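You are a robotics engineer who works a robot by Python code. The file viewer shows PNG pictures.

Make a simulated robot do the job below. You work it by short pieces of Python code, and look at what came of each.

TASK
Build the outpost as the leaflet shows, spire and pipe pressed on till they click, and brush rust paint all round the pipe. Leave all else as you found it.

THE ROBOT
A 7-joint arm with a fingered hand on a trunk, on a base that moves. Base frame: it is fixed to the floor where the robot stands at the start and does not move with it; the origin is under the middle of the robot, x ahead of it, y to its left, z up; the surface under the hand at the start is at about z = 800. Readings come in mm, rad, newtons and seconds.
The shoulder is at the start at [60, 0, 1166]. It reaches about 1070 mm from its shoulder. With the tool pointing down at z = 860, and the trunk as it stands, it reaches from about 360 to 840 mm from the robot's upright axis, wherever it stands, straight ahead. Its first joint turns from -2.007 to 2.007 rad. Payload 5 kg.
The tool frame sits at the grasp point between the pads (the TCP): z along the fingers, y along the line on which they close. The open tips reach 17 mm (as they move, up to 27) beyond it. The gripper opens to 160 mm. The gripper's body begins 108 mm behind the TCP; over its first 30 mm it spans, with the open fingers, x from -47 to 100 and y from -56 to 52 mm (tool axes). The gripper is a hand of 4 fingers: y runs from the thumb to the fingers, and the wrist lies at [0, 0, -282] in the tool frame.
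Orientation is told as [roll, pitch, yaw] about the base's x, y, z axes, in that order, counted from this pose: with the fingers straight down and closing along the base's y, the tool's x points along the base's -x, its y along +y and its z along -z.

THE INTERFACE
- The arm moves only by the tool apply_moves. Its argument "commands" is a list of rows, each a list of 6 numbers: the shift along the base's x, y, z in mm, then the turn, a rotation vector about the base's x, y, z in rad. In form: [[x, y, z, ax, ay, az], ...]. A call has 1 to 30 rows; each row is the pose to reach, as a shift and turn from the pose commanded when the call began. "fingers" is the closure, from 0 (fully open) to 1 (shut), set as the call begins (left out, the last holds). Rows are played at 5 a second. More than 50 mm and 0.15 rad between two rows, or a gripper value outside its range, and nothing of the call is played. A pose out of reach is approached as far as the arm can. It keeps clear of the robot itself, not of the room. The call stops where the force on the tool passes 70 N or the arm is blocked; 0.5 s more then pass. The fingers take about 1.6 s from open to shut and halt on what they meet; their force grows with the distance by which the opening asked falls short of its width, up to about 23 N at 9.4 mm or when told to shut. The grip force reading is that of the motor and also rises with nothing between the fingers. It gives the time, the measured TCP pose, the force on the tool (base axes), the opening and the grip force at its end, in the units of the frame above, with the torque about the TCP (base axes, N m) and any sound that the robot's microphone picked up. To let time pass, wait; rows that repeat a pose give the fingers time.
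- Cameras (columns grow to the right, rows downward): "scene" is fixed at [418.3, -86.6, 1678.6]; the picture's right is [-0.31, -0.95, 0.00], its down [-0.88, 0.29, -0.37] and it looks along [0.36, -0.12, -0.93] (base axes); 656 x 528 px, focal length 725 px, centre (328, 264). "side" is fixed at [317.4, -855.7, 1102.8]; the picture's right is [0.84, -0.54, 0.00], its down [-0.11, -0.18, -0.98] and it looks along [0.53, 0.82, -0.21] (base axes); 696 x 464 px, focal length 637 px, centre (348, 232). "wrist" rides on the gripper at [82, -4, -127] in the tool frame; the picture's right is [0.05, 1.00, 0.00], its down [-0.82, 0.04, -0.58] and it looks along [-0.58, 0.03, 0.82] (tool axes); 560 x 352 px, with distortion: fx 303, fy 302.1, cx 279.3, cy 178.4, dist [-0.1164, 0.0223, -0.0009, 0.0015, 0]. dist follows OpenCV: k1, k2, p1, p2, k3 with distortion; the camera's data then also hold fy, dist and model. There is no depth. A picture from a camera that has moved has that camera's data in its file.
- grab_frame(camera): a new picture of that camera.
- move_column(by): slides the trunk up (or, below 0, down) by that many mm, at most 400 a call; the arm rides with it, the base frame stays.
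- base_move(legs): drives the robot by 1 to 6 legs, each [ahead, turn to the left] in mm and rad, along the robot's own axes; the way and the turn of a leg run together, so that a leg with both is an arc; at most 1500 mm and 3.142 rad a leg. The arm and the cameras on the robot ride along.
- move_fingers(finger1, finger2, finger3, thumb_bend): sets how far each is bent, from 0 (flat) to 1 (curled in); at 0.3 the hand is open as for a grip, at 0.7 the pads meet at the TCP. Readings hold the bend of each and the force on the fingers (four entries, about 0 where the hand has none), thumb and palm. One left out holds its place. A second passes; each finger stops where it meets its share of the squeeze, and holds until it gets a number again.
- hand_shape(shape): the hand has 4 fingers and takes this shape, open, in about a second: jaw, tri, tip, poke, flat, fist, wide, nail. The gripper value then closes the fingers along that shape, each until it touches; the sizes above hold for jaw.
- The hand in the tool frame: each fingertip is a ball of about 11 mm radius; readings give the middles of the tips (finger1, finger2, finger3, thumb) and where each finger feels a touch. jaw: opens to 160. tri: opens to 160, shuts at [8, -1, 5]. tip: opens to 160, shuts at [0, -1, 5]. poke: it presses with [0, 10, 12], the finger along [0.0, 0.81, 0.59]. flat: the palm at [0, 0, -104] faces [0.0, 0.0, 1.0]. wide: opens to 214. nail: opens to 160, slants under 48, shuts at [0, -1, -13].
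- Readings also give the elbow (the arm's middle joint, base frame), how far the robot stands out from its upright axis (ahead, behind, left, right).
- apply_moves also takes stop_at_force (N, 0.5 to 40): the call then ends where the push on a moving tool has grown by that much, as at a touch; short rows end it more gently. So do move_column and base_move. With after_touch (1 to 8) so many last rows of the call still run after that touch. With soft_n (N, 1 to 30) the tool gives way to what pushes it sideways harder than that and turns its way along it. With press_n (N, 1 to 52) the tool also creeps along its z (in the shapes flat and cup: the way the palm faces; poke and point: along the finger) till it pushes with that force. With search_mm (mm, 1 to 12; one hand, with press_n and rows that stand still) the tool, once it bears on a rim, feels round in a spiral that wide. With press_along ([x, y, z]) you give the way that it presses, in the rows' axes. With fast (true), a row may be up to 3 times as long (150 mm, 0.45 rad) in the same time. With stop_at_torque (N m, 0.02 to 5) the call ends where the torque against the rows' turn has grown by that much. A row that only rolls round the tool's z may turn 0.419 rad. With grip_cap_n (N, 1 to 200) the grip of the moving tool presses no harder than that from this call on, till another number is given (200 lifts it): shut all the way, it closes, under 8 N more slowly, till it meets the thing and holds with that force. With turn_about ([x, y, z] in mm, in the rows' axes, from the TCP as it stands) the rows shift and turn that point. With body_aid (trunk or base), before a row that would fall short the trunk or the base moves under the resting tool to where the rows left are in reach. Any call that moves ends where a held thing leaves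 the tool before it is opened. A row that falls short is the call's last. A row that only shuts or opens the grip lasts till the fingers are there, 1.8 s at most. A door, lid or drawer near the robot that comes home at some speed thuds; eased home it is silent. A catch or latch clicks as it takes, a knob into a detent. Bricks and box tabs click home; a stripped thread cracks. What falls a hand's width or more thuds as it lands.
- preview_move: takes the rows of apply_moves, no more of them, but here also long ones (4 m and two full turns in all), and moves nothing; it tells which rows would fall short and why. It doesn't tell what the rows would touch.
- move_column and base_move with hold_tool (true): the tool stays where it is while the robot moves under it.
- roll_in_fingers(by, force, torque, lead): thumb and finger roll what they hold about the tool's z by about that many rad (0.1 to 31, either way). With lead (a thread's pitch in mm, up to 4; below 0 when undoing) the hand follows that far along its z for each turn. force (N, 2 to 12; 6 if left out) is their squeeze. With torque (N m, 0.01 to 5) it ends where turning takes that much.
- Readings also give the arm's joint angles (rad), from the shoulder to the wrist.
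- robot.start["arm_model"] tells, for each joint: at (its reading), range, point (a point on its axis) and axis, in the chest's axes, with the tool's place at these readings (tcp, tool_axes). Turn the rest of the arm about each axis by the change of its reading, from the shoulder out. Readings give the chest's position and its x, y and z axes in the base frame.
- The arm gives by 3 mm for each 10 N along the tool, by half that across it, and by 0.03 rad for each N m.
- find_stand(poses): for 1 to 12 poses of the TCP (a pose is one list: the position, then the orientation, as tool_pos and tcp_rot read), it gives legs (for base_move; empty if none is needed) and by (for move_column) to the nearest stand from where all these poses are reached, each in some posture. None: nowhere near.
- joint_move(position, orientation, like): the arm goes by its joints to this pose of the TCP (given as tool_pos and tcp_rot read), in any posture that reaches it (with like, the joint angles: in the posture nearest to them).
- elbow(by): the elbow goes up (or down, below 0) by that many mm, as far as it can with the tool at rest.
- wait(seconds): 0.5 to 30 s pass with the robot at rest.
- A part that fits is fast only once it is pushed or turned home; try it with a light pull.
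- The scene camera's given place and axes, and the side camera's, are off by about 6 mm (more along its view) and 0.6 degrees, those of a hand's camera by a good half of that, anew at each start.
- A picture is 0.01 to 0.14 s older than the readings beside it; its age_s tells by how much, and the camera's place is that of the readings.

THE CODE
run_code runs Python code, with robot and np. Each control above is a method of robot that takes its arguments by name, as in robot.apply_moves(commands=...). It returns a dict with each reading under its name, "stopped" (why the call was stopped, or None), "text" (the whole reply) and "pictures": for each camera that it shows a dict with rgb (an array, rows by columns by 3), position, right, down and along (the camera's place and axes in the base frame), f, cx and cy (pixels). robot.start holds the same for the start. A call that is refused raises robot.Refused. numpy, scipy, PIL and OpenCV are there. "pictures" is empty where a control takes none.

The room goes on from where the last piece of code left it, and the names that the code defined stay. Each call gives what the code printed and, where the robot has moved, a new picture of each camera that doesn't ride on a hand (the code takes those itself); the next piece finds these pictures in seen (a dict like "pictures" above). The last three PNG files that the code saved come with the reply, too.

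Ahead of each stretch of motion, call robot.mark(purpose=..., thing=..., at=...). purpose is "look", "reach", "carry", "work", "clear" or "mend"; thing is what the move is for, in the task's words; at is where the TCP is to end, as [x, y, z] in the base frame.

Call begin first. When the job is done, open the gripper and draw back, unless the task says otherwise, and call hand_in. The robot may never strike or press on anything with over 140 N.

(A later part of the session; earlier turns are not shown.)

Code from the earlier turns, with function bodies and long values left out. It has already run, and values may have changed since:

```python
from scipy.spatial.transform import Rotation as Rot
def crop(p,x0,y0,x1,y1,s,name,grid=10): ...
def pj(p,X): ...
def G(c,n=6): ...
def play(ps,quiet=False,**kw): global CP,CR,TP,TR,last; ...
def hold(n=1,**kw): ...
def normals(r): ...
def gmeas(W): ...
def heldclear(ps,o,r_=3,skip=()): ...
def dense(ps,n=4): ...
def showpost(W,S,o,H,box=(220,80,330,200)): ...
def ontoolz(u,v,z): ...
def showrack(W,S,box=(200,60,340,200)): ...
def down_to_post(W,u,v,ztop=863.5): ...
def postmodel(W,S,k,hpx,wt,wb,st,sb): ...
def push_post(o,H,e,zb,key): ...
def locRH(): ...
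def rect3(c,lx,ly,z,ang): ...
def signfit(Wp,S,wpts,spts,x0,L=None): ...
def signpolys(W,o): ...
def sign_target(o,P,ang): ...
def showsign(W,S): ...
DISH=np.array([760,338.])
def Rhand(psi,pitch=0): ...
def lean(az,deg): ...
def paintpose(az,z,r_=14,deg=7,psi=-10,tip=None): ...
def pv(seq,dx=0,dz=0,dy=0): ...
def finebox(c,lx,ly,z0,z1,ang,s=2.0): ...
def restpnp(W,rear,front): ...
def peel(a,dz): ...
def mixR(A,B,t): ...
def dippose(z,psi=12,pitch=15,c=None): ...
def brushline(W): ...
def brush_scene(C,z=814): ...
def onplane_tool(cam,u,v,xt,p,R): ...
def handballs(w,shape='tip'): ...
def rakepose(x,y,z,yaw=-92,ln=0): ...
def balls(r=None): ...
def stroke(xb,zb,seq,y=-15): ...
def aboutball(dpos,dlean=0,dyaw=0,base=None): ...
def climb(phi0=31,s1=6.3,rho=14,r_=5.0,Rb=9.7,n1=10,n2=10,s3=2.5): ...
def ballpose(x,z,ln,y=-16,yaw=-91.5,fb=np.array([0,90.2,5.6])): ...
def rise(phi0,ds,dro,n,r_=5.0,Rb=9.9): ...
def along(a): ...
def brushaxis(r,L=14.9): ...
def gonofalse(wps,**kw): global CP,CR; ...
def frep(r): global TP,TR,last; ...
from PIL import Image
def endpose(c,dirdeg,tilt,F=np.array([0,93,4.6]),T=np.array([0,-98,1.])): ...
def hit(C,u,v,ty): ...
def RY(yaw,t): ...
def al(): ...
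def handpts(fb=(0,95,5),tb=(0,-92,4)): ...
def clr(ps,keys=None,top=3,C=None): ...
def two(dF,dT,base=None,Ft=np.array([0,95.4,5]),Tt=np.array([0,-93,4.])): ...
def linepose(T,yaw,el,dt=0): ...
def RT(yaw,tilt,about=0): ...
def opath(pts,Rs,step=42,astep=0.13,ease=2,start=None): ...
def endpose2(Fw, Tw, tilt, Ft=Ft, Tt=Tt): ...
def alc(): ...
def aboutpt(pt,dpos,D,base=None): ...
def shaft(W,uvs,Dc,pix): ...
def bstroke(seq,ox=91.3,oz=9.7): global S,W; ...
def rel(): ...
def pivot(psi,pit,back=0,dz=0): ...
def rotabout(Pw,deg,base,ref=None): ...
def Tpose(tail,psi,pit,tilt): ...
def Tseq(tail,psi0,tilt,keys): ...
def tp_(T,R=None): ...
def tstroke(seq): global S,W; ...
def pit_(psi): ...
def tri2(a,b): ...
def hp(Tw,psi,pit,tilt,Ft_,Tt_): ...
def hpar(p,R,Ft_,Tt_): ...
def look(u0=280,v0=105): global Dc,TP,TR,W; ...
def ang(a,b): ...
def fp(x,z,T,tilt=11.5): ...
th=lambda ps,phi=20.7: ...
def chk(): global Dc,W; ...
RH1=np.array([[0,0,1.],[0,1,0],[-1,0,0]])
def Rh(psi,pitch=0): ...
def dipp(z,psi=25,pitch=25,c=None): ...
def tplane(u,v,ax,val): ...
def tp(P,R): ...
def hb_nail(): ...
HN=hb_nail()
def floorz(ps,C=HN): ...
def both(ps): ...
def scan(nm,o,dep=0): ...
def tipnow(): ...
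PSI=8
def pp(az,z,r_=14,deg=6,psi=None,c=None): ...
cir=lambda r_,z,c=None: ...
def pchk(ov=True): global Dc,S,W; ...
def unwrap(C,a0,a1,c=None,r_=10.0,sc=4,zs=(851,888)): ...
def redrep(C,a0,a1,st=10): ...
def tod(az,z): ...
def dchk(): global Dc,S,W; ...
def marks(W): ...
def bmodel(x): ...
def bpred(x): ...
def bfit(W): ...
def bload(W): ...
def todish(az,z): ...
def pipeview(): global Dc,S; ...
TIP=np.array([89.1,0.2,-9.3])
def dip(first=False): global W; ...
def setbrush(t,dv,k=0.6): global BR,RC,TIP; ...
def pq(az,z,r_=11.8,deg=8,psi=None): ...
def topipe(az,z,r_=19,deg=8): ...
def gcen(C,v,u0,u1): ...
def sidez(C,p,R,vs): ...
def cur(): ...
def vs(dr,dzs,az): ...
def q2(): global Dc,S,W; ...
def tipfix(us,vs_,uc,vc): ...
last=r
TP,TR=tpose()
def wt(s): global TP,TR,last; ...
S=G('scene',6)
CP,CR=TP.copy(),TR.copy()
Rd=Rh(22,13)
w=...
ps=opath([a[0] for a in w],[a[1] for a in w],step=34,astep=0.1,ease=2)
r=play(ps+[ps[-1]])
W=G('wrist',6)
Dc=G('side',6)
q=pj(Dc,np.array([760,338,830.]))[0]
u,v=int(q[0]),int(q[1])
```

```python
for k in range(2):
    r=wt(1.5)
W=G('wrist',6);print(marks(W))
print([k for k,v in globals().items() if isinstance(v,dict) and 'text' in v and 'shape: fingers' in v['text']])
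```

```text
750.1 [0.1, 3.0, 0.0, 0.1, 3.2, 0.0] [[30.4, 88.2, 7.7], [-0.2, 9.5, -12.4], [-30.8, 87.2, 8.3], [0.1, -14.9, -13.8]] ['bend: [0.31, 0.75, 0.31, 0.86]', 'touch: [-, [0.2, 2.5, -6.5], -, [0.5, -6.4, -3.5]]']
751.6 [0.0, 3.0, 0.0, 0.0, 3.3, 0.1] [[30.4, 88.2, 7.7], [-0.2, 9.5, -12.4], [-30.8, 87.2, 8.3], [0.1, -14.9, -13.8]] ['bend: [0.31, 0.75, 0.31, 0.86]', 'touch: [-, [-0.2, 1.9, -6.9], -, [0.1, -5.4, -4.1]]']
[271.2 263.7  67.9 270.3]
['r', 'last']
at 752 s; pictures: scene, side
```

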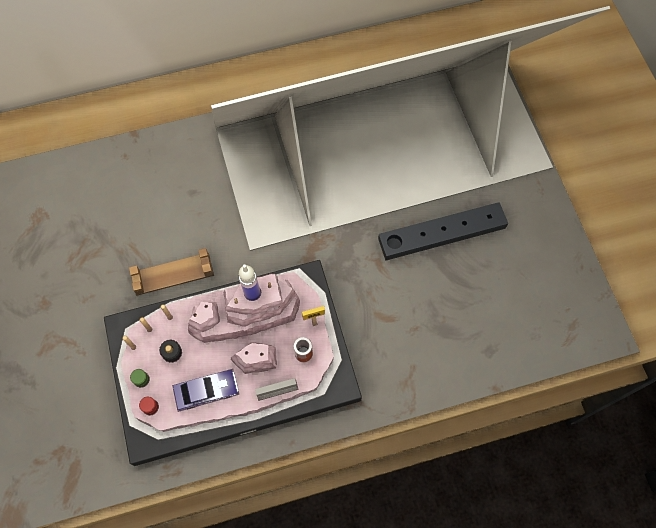

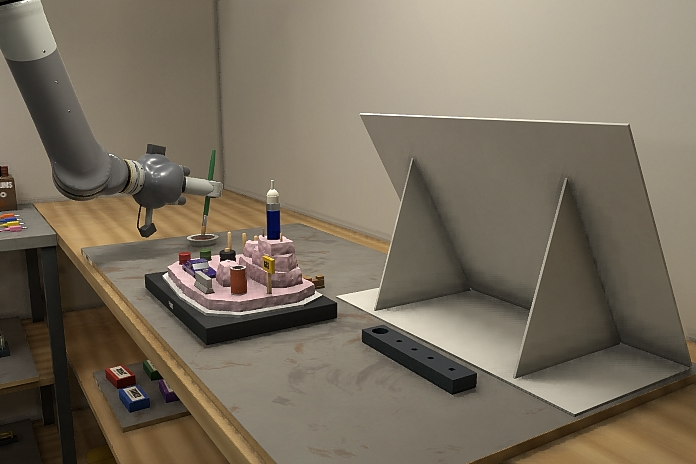

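```python
import linecache
fn=play.__code__.co_filename;print(fn)
ks=[k for k in linecache.cache if k[:5]==fn[:5]]
print(len(ks))
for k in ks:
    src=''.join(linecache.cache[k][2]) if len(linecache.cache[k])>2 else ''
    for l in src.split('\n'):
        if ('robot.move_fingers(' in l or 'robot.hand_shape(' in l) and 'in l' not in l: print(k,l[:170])
```

```text
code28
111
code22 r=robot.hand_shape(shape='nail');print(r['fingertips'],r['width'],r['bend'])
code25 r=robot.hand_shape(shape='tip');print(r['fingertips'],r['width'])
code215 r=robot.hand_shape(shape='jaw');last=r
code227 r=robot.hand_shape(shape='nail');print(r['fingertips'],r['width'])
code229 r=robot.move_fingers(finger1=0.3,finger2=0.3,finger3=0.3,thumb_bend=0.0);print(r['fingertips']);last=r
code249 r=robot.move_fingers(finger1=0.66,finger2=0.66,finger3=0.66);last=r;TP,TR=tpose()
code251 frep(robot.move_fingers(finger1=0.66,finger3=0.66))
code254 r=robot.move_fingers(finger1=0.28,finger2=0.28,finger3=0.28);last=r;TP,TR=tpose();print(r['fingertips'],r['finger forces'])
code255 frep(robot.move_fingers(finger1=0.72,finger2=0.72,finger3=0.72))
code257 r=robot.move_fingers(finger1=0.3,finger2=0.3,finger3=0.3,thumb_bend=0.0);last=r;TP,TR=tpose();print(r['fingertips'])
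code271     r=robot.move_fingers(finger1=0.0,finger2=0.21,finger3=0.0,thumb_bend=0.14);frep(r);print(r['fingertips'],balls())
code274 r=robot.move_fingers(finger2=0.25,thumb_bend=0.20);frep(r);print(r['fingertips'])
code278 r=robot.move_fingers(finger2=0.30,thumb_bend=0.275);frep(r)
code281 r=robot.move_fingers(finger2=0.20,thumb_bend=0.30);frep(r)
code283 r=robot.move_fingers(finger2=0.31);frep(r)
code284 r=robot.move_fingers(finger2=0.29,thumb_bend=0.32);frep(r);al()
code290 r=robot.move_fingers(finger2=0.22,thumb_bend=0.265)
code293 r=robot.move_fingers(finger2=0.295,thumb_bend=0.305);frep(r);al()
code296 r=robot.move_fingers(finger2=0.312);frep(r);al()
at 752 s; pictures: none, as the robot has not moved
```

```python
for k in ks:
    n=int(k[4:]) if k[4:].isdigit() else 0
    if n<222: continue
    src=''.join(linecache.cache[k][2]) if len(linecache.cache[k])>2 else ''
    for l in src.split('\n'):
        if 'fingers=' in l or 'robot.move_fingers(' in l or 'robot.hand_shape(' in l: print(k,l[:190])
print(ks[-12:])
```

```text
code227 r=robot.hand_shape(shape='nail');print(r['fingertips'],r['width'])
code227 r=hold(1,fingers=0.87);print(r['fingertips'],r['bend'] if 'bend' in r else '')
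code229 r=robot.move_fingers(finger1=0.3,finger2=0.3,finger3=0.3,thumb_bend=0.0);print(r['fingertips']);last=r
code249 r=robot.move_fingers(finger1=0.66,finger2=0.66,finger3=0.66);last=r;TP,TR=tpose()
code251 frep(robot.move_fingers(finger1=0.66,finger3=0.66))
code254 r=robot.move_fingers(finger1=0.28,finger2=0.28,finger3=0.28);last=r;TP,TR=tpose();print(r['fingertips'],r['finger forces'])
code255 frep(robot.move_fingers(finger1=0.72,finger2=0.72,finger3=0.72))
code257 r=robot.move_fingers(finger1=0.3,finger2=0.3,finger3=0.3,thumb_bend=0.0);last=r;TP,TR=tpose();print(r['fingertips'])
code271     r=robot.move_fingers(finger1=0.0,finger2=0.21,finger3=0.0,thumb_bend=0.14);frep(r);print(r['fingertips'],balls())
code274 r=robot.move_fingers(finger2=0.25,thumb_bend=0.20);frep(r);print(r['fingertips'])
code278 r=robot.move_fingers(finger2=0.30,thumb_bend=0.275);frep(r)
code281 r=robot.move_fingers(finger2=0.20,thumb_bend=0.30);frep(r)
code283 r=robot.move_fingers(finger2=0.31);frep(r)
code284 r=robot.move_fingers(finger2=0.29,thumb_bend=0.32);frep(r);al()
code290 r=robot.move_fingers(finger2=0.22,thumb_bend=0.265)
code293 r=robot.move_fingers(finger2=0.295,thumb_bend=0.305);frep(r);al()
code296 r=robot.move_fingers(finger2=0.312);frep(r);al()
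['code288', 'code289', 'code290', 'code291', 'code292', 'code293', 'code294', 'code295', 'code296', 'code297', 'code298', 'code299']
at 752 s; pictures: none, as the robot has not moved
```

```python
ks=sorted([k for k in linecache.cache if k.startswith('code') and k[4:].isdigit()],key=lambda k:int(k[4:]))
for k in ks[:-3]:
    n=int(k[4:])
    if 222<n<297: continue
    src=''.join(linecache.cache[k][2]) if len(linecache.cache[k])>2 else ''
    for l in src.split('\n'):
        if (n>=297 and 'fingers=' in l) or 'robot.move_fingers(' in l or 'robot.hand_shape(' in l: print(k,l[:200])
print(ks[-3:])
```

```text
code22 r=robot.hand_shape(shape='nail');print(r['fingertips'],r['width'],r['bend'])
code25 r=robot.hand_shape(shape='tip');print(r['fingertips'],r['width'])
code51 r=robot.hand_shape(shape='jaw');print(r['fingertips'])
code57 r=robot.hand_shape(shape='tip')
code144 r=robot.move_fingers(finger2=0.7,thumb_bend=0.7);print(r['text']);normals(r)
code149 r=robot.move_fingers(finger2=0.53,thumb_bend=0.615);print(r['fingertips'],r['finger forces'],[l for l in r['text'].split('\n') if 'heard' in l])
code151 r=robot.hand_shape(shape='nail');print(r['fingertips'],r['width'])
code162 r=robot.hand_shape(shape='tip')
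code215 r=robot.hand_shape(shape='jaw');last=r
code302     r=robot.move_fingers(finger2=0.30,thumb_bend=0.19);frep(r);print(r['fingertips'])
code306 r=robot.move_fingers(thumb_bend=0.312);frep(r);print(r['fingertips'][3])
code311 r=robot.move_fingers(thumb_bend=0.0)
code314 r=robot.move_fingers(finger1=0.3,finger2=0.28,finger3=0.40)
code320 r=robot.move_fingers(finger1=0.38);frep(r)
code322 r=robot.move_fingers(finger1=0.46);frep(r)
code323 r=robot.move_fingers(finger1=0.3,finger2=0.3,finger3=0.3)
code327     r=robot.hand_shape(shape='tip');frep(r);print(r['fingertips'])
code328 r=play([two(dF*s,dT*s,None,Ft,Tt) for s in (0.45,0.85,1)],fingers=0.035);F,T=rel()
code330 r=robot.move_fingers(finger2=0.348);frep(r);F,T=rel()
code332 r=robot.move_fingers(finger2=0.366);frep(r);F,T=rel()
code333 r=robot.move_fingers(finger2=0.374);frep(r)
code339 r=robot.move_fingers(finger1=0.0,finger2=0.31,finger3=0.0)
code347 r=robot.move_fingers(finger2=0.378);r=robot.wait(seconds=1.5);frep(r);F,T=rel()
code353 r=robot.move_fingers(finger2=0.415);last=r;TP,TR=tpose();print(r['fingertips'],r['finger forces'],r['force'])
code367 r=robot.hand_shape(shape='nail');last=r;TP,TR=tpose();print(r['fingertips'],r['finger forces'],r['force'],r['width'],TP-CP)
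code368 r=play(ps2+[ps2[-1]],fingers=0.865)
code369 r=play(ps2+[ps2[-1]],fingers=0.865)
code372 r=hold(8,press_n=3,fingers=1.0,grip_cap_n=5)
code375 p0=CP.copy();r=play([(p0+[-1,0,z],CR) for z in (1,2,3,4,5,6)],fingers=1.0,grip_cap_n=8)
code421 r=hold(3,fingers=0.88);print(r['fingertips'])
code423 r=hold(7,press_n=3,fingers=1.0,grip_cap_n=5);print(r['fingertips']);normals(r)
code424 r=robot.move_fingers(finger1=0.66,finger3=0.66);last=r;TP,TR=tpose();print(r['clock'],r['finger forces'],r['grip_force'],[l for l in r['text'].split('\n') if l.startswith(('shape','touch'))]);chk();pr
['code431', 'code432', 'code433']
at 752 s; pictures: none, as the robot has not moved
```

```python
t,dv=bfit(W);setbrush([89.5,t[1],t[2]],dv)
robot.mark(purpose='work',thing='rust paint',at=[float(x) for x in tp([*DISH,825.5],Rd)[0]])
r=play([tp([*DISH,z],Rd) for z in (831.5,829,827.3,826.2,825.6)],stop_at_force=1.3);print(tipnow());W=G('wrist',6);bload(W);bfit(W)
```

```text
marks [271.2 263.7  67.9 270.3] slide 1.22 tip [89.2 -0.6 -4. ]
t 753.0 true [781.7 347.5 911.8] err [-0.3 -0.  -0.1] [ 3.  2. -8.] F [0.5, -0.2, 0.1] w 94.2 grip 3.0 ff [0.0, 3.0, 0.0, 0.1, 3.3, 0.0] 
   >> touch: [-, [0.1, 1.7, -7.0], -, [0.4, -6.2, -4.1]]
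[759.4 338.5 825.5]
bristle [125. 102.  67.] R/G 1.228 u 275
marks [271.2 263.7  67.9 270.3] slide 1.22 tip [89.2 -0.6 -4. ]
at 753 s; pictures: scene, side
```

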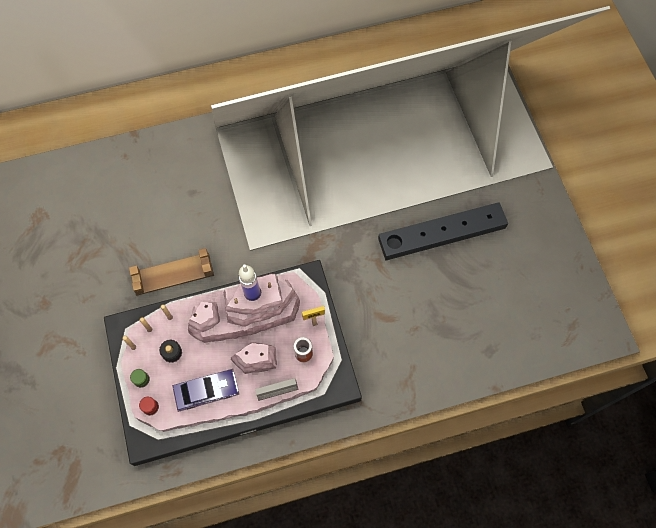

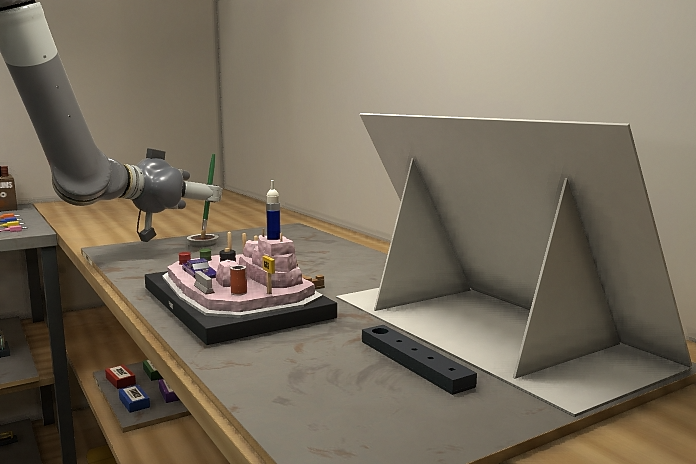

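```python
r=play([tp([*DISH,z],Rd) for z in (825.0,824.6)],stop_at_force=1.3);print(tipnow());W=G('wrist',6);bload(W);bfit(W)
```

```text
t 754.2 true [781.5 348.4 910.6] err [-0.6  0.8  0. ] [ 2.  1. -9.] F [0.9, -0.4, 1.2] w 94.1 grip 3.3 ff [0.0, 2.8, 0.0, 0.1, 3.2, 0.0] STOP stopped in row 2: the force on the tool changed by as much as was aske
   >> touch: [-, [-1.2, 2.7, -6.3], -, [-1.8, -5.4, -4.5]]
[759.3 339.2 824.3]
bristle [103.  58.  37.] R/G 1.786 u 275
marks [271.  263.7  68.7 270.2] slide 0.92 tip [88.9 -0.7 -4.4]
at 754 s; pictures: scene, side
```

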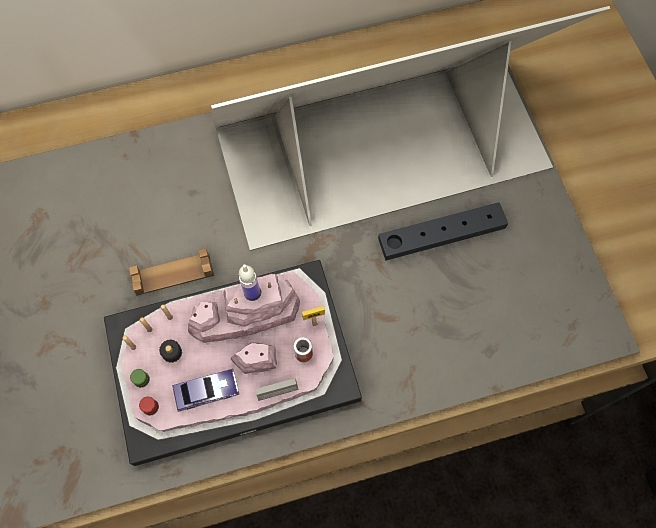

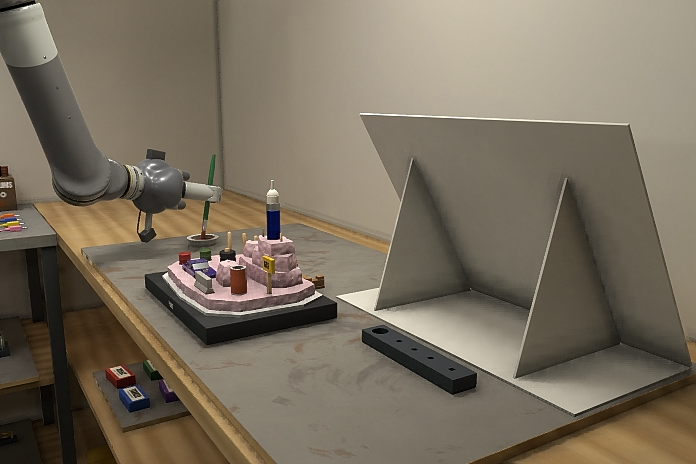

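```python
setbrush([89.0,-0.65,-4.2],bfit(W)[1])
for az,psi in ((48,-15),(45,-20),(50,-10),(45,-25)):
    PSI=psi;ps=[pq(az,z,r_,8) for z,r_ in ((861,13),(878,13),(861,17),(880,17))];print(az,psi);both(ps);print(pv(opath([ps[0][0]],[ps[0][1]],step=400,astep=1,ease=0)+ps))
PSI=-15;ps=topipe(48,866,17);print(len(ps));both(ps);print(pv([tp([*DISH,832],Rd)]+ps))
for p,R in ps: print(p.round(0),(p+R@TIP).round(0))
```

```text
marks [271.  263.7  68.7 270.2] slide 0.92 tip [88.9 -0.7 -4.4]
48 -15
hand clear [('rockS', 9.0), ('slab1', 25.2), ('slab3', 28.1), ('slab2', 30.5)]
brush clear [('pipe', 0.1), ('foam', 11.4), ('rockL', 13.2), ('sign', 24.7)]
mat 32.9 51.7
Traceback (most recent call last):
  File "code436", line 3, in <module>
    PSI=psi;ps=[pq(az,z,r_,8) for z,r_ in ((861,13),(878,13),(861,17),(880,17))];print(az,psi);both(ps);print(pv(opath([ps[0][0]],[ps[0][1]],step=400,astep=1,ease=0)+ps))
                                                                                                                 ~~~~~^^^^^^^^^^^^^^^^^^^^^^^^^^^^^^^^^^^^^^^^^^^^^^^
  File "code300", line 10, in opath
    ramp=[(i+1)/(ease+1) for i in range(ease)];m=max(0,int(np.ceil(c[-1]-2*sum(ramp))));v=np.array(ramp+[1]*m+ramp[::-1]);v*=c[-1]/v.sum()
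                                                                                                                          ^^^^^^^^^^^^^^^^
numpy._core._exceptions._UFuncOutputCastingError: Cannot cast ufunc 'multiply' output from dtype('float64') to dtype('int64') with casting rule 'same_kind'
at 754 s; pictures: none, as the robot has not moved
```

```python
for az,psi in ((48,-15),(45,-20),(45,-25),(40,-28),(35,-35),(50,-5)):
    PSI=psi;ps=[pq(az,z,r_,d) for z,r_,d in ((861,13,8),(878,13,8),(861,17,8),(880,17,6))];print(az,psi);both(ps);print(pv(ps))
PSI=-20;ps=topipe(45,866,17);print(len(ps));both(ps);print(pv([tp([*DISH,832],Rd)]+ps))
for p,R in ps: print(p.round(0),(p+R@TIP).round(0))
```

```text
48 -15
hand clear [('rockS', 9.0), ('slab1', 25.2), ('slab3', 28.1), ('slab2', 30.5)]
brush clear [('pipe', 0.1), ('foam', 11.4), ('rockL', 13.2), ('sign', 24.7)]
mat 32.9 51.7
every row is in reach
45 -20
hand clear [('rockS', 5.3), ('slab3', 22.8), ('slab1', 25.0), ('slab2', 25.8)]
brush clear [('pipe', -0.0), ('foam', 11.3), ('rockL', 13.6), ('sign', 23.8)]
mat 32.1 51.7
every row is in reach
45 -25
hand clear [('rockS', 4.7), ('slab3', 17.8), ('slab2', 21.3), ('board', 23.7)]
brush clear [('pipe', -0.0), ('foam', 11.3), ('rockL', 13.6), ('sign', 23.8)]
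mat 30.7 51.7
every row is in reach
40 -28
hand clear [('rockS', 4.8), ('slab3', 13.1), ('slab2', 17.3), ('board', 21.5)]
brush clear [('pipe', -0.0), ('foam', 11.2), ('rockL', 14.5), ('sign', 22.2)]
mat 31.3 51.7
every row is in reach
35 -35
hand clear [('slab3', 3.1), ('rockS', 4.7), ('slab2', 10.0), ('board', 15.9)]
brush clear [('pipe', 0.2), ('foam', 11.3), ('rockL', 15.5), ('sign', 20.7)]
mat 30.7 51.7
every row is in reach
50 -5
hand clear [('rockS', 21.9), ('slab1', 27.1), ('car', 32.9), ('peg', 33.2)]
brush clear [('pipe', 0.3), ('foam', 11.3), ('rockL', 12.9), ('sign', 25.3)]
mat 35.5 51.7
every row is in reach
23
hand clear [('rockS', 10.2), ('slab3', 24.4), ('slab2', 29.3), ('slab1', 30.1)]
brush clear [('pipe', 1.9), ('foam', 16.2), ('rockL', 16.2), ('sign', 24.1)]
mat 26.7 25.3
every row is in reach
[781. 347. 923.] [759. 337. 837.]
[776. 341. 947.] [754. 331. 861.]
[765. 313. 970.] [744. 304. 884.]
[752. 279. 982.] [732. 271. 896.]
[738. 245. 990.] [719. 238. 903.]
[724. 210. 995.] [706. 204. 908.]
[711. 175. 999.] [693. 169. 912.]
[ 697.  139. 1001.] [681. 134. 914.]
[ 684.  104. 1003.] [670.  99. 915.]
[ 670.   68. 1004.] [658.  65. 916.]
[ 657.   33. 1005.] [647.  30. 917.]
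[ 649.   -4. 1006.] [640.  -7. 917.]
[ 649.  -41. 1005.] [641. -43. 917.]
[ 649.  -66. 1005.] [641. -68. 916.]
[ 649.  -83. 1004.] [642. -85. 915.]
[ 650.  -95. 1003.] [642. -98. 914.]
[ 651. -104. 1002.] [ 643. -107.  913.]
[ 652. -108. 1001.] [ 644. -112.  912.]
[ 652. -110. 1000.] [ 644. -114.  912.]
[ 654. -108.  990.] [ 644. -114.  902.]
[ 655. -107.  979.] [ 644. -114.  891.]
[ 657. -106.  968.] [ 644. -114.  880.]
[ 656. -107.  956.] [ 643. -115.  869.]
at 754 s; pictures: scene, side
```

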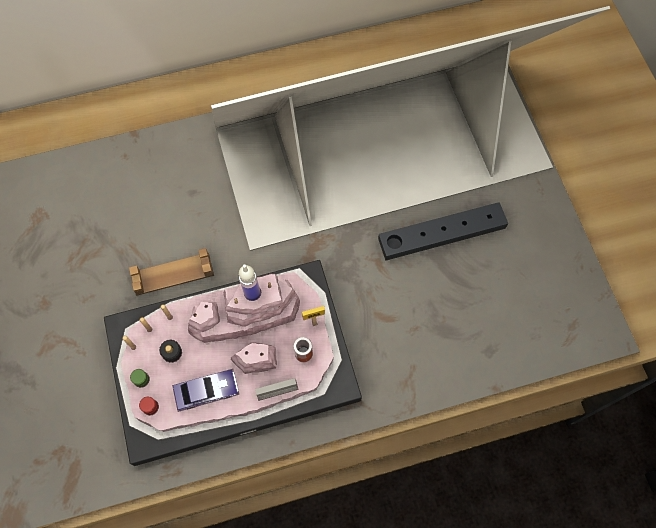

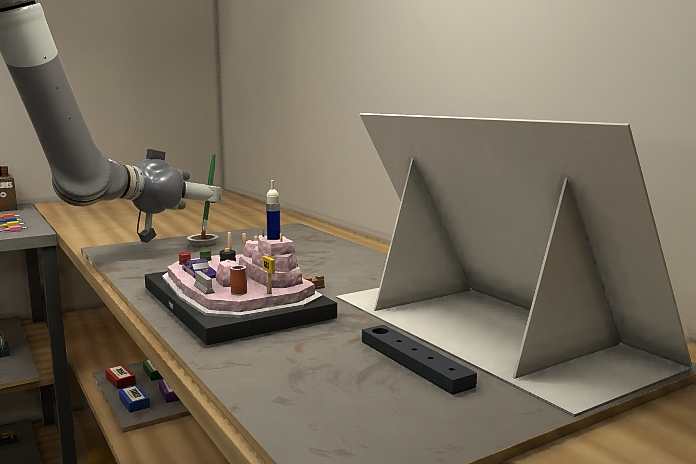

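```python
PSI=-10;ps=[tp([*DISH,830],Rd)]+topipe(50,879,17.5);both(ps);print(pv(ps))
robot.mark(purpose='carry',thing='brush',at=[float(x) for x in ps[-1][0]])
r=play(ps+[ps[-1]]);print(tipnow(),(CP+CR@TIP).round(1));q2();bfit(W)
crop(Dc,215,240,275,300,16,'e.png');crop(S,280,315,340,375,16,'s.png')
```

```text
hand clear [('rockS', 29.1), ('tower', 36.5), ('slab3', 37.9), ('slab1', 43.5)]
brush clear [('pipe', 2.5), ('rockL', 20.0), ('sign', 26.1), ('dish', 27.7)]
mat 19.3 17.9
every row is in reach
t 758.9 true [ 652.8 -103.2  970.2] err [-1.5  0.7  0.8] [ 7.  0. -2.] F [-0.5, -0.2, -0.8] w 87.3 grip 2.3 ff [0.1, 2.2, 0.0, 0.0, 2.4, 0.0] 
   >> touch: [-, [0.2, 0.6, -5.0], -, [0.4, -7.2, -2.0]]
[ 640.4 -112.4  882.5] [ 641.9 -113.7  881.7]
bristle [112.  85.  67.] R/G 1.322 u 273
[269.3 262.6  65.4 266.9]
marks [269.3 262.6  65.4 266.9] slide 2.48 tip [90.5 -1.4 -5.9]
at 759 s; pictures: scene, side, d.png, e.png, s.png
```

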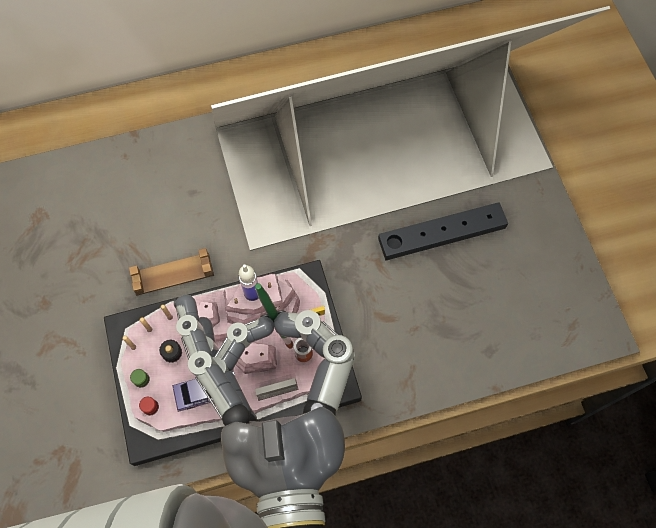

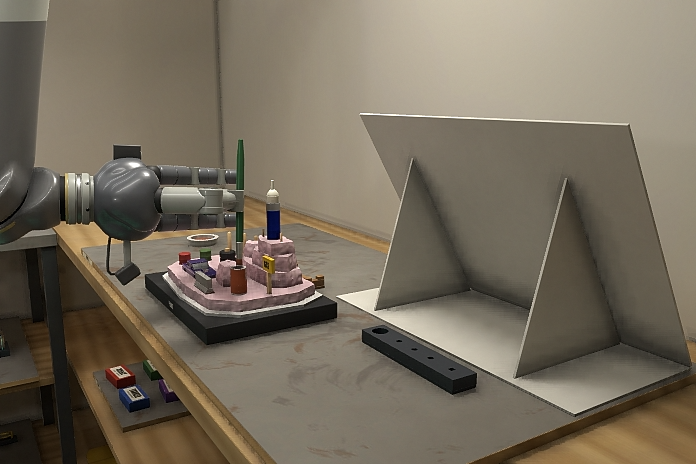

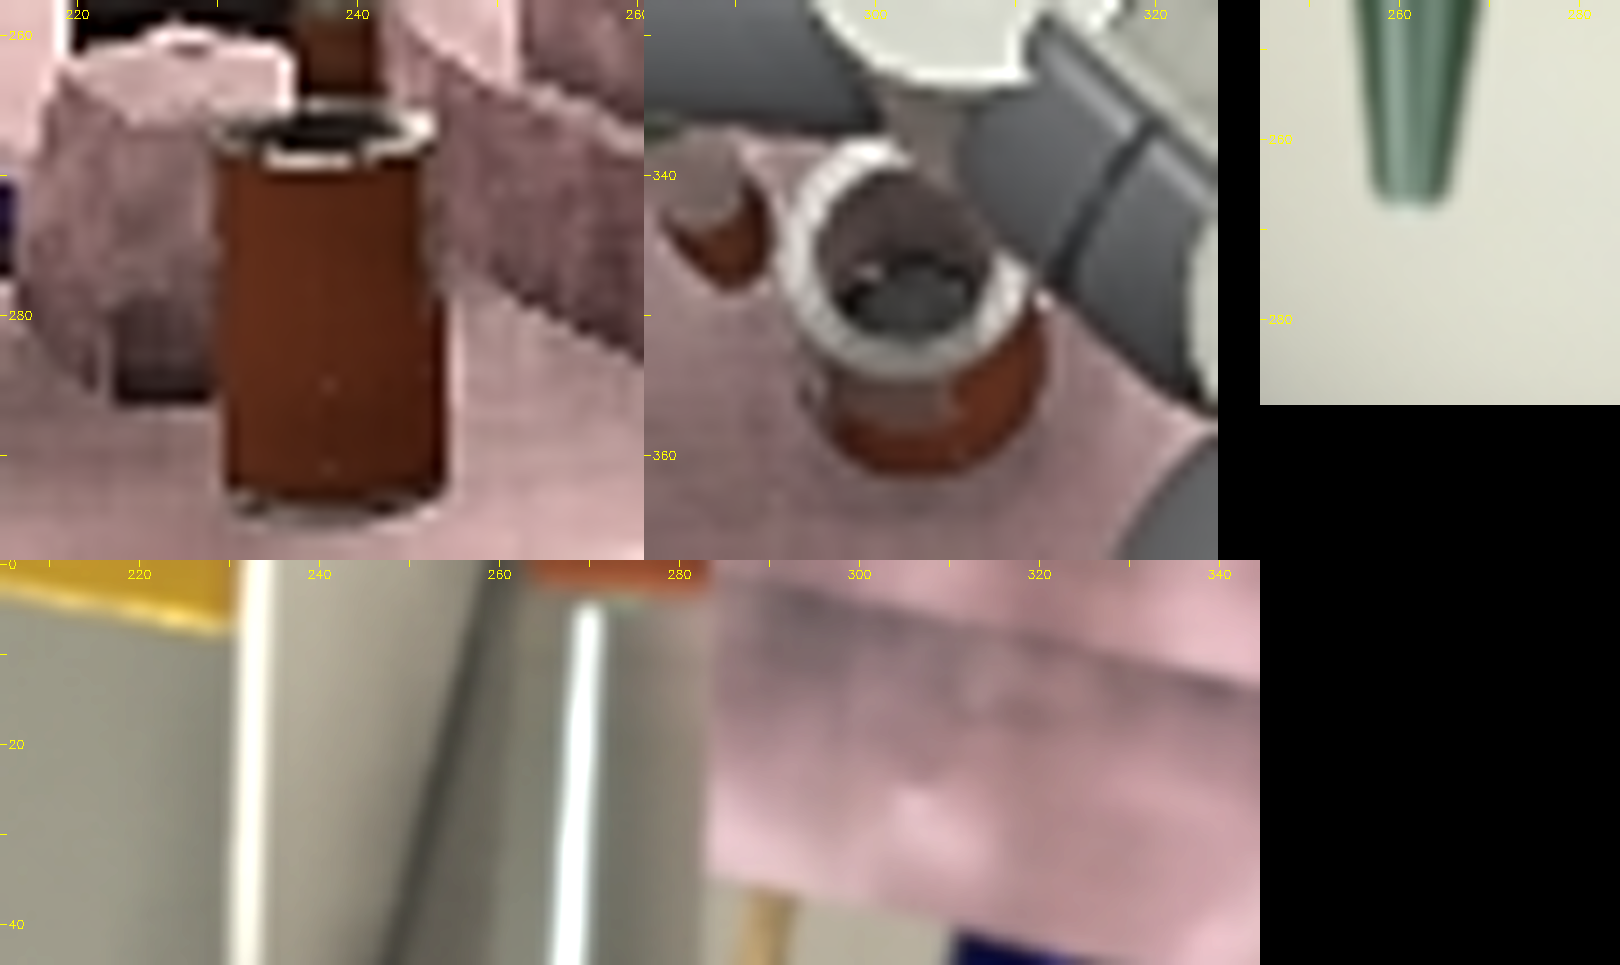

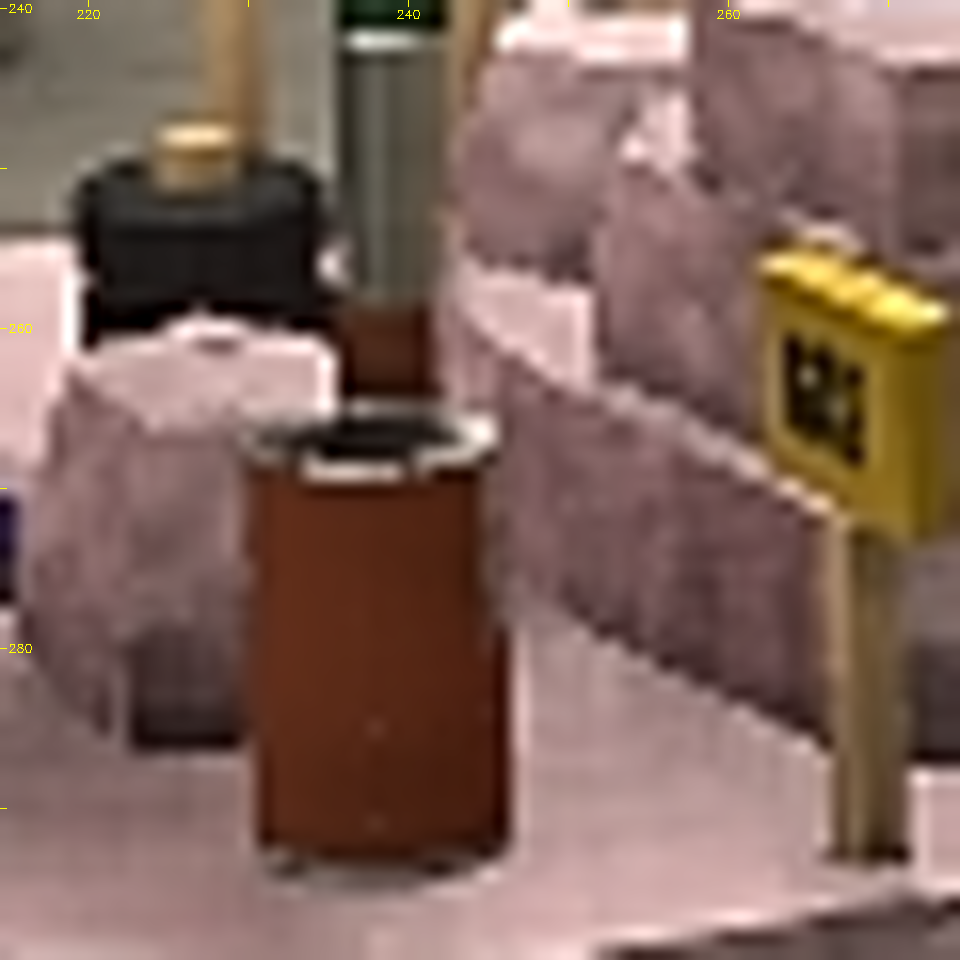

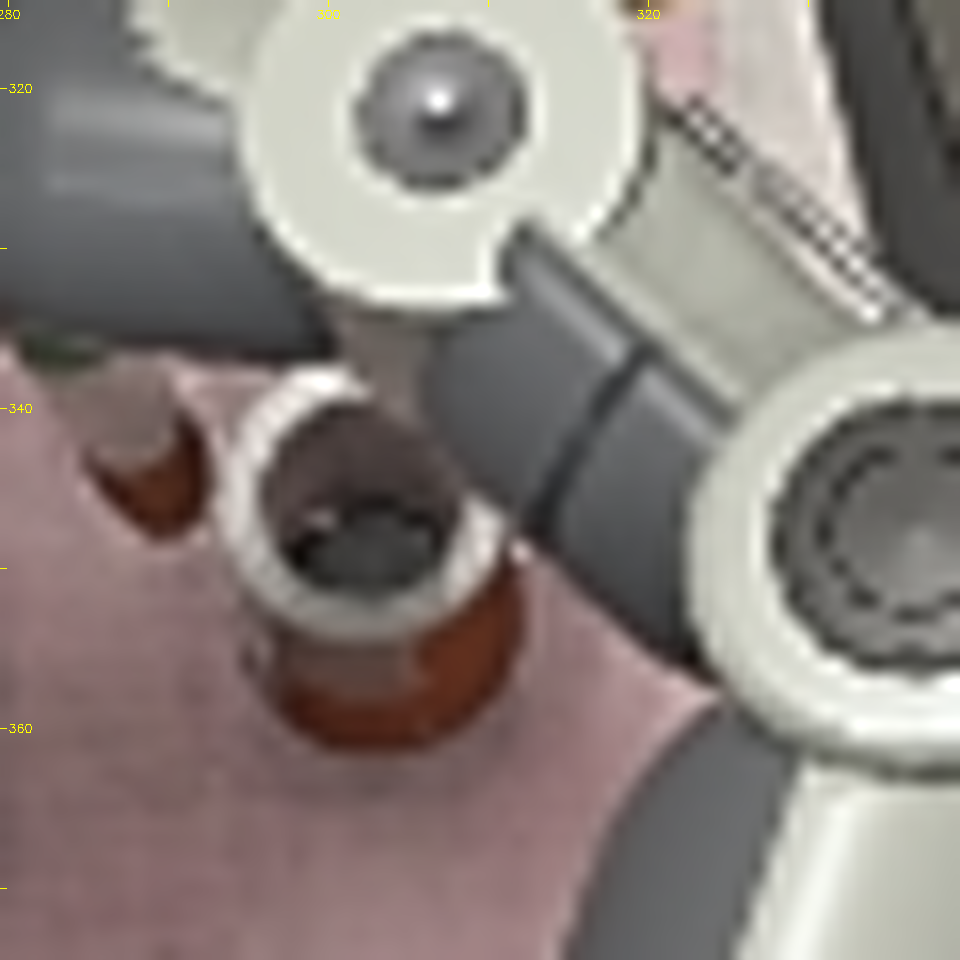

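```python
print(last['text']);normals(last)
Image.fromarray(W['rgb'].astype('u1')).resize((1120,704),Image.LANCZOS).save('w.png')
```

```text
clock: 758.9
tool_pos: [652.4, -101.8, 969.2]
tcp_rot: [-1.043, -1.431, 0.867]
force: [-0.5, -0.2, -0.8]
torque: [0.02, -0.01, -0.01]
width: 87.3
grip_force: 2.3
shape: fingers
bend: [0.34, 0.75, 0.35, 0.86]
finger forces: [0.1, 2.2, 0.0, 0.0, 2.4, 0.0]
fingertips: [[30.2, 80.6, 10.7], [0.2, 9.4, -12.6], [-30.5, 79.8, 12.3], [-0.2, -14.3, -14.3]]
touch: [-, [0.2, 0.6, -5.0], -, [0.4, -7.2, -2.0]]
joint angles: [-0.002, 1.004, -0.15, 2.318, 0.78, -2.046, -0.864]
elbow: [409.6, -5.1, 1378.2]
joints allow a turn about the tool's z of: [5.585, -2.967]
trunk travel left (down, up): [-815.0, 175.0]
robot x, y, heading: [3.5, 2.2, 0.001]
stands out: [690.0, 302.0, 345.0, 345.0]
chest position: [1.7, 0.1, 1205.3]
chest axes: [[1.0, 0.0027, 0.0], [-0.0027, 1.0, -0.0001], [0.0, 0.0001, 1.0]]
n [ 0.5 -0.9  0. ] len 11.6 az -59 el 2
n [ 0.9  0.3 -0.2] len 14.2 az 19 el -9
at 759 s; pictures: w.png
```

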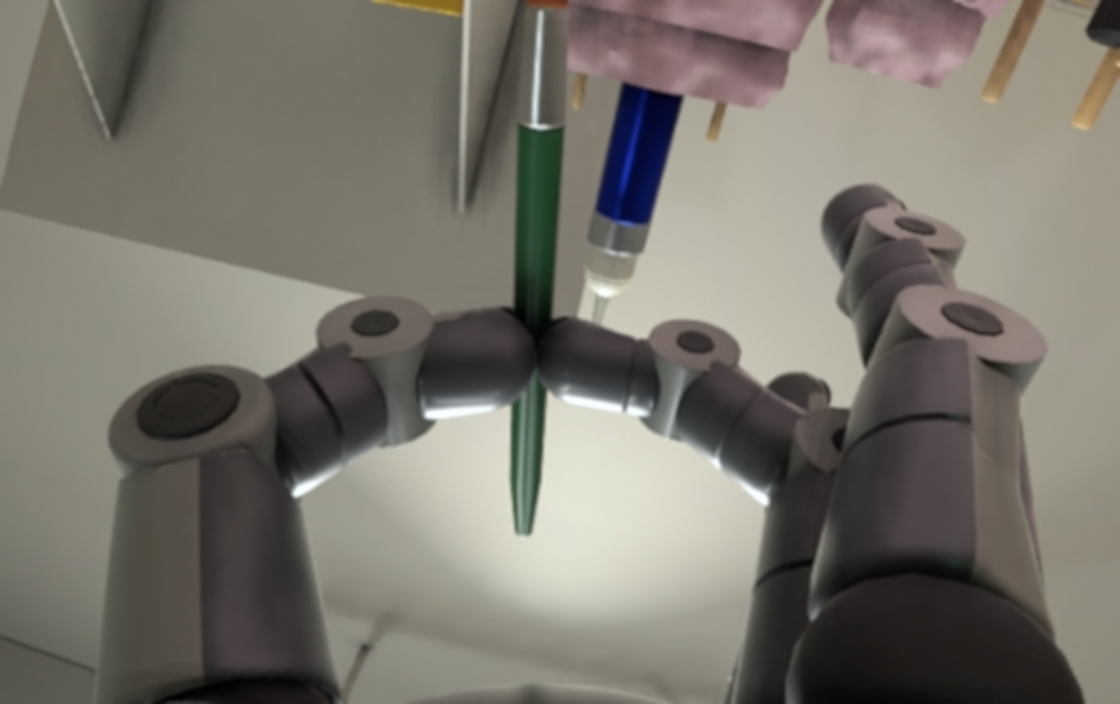

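```python
tips=np.array([[s*30,y,z] for s in (-1,1) for y,z in ((80,11),(65,15),(50,16.5),(35,14),(20,9),(11,6))],float)
clr([(TP,TR)],C=(tips,np.full(len(tips),12.)),top=4)
robot.mark(purpose='mend',thing='brush',at=[float(x) for x in CP])
r=hold(1,grip_cap_n=12);print(r['fingertips'],[l for l in r['text'].split('\n') if l.startswith(('bend','shape'))])
```

```text
clear [('slab3', 13.4), ('skL', 13.6), ('tower', 15.2), ('rockS', 28.6)]
t 759.6 true [ 652.8 -103.3  970.3] err [-1.4  0.6  1. ] [ 8.  1. -3.] F [0.2, -0.4, 0.5] w 77.0 grip 0.0 ff [0.0, 0.1, 0.0, 0.1, 0.0, 0.0] 
   >> mean force: [0.31, -0.04, -0.2]
[[29.7, 70.2, 14.5], [-0.1, 7.7, -12.9], [-30.1, 69.1, 14.4], [0.4, -13.0, -13.1]] ['shape: fingers', 'bend: [0.39, 0.75, 0.39, 0.59]']
at 760 s; pictures: scene, side
```

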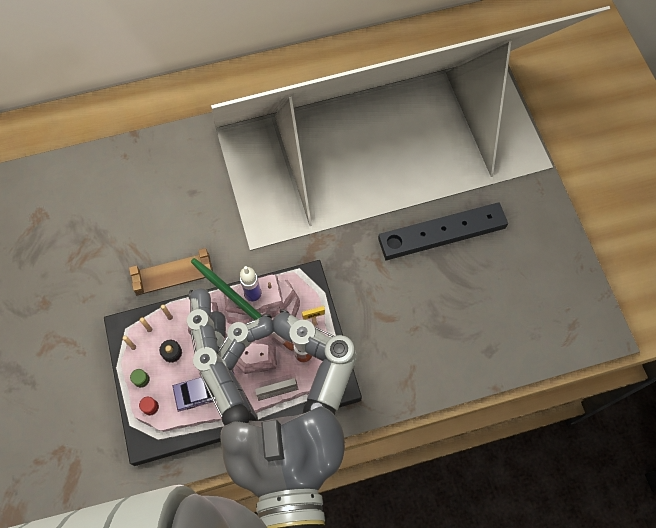

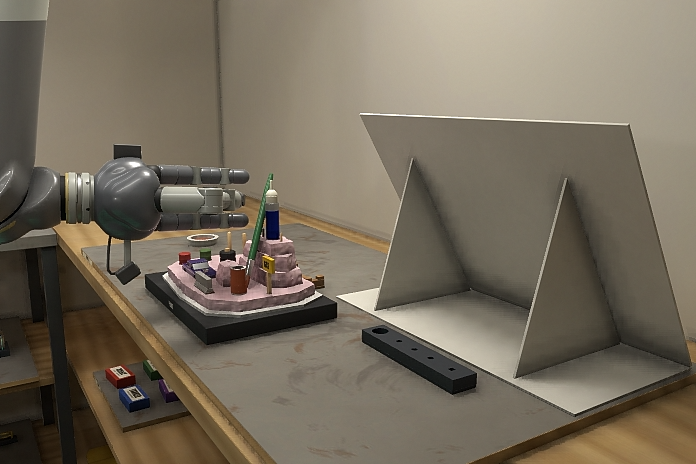

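```python
W=G('wrist',8);Dc=G('side',14);S=G('scene',10)
Image.fromarray(W['rgb'].astype('u1')).resize((1120,704),Image.LANCZOS).save('w.png')
crop(Dc,170,150,340,320,6,'d.png');crop(S,150,220,350,400,6,'s.png')
print(last['text'])
```

```text
clock: 759.6
tool_pos: [652.5, -101.9, 969.3]
tcp_rot: [-1.036, -1.431, 0.86]
force: [0.2, -0.4, 0.5]
mean force: [0.31, -0.04, -0.2]
torque: [0.0, -0.03, 0.02]
width: 77.0
grip_force: 0.0
shape: fingers
bend: [0.39, 0.75, 0.39, 0.59]
finger forces: [0.0, 0.1, 0.0, 0.1, 0.0, 0.0]
fingertips: [[29.7, 70.2, 14.5], [-0.1, 7.7, -12.9], [-30.1, 69.1, 14.4], [0.4, -13.0, -13.1]]
joint angles: [-0.002, 1.004, -0.15, 2.32, 0.78, -2.044, -0.864]
elbow: [408.3, -0.9, 1380.3]
joints allow a turn about the tool's z of: [5.585, -2.967]
trunk travel left (down, up): [-815.0, 175.0]
robot x, y, heading: [3.5, 2.2, 0.001]
stands out: [692.0, 302.0, 345.0, 345.0]
chest position: [1.8, -0.0, 1205.3]
chest axes: [[1.0, 0.0027, -0.0001], [-0.0027, 1.0, 0.0], [0.0001, 0.0, 1.0]]
at 760 s; pictures: w.png, d.png, s.png
```

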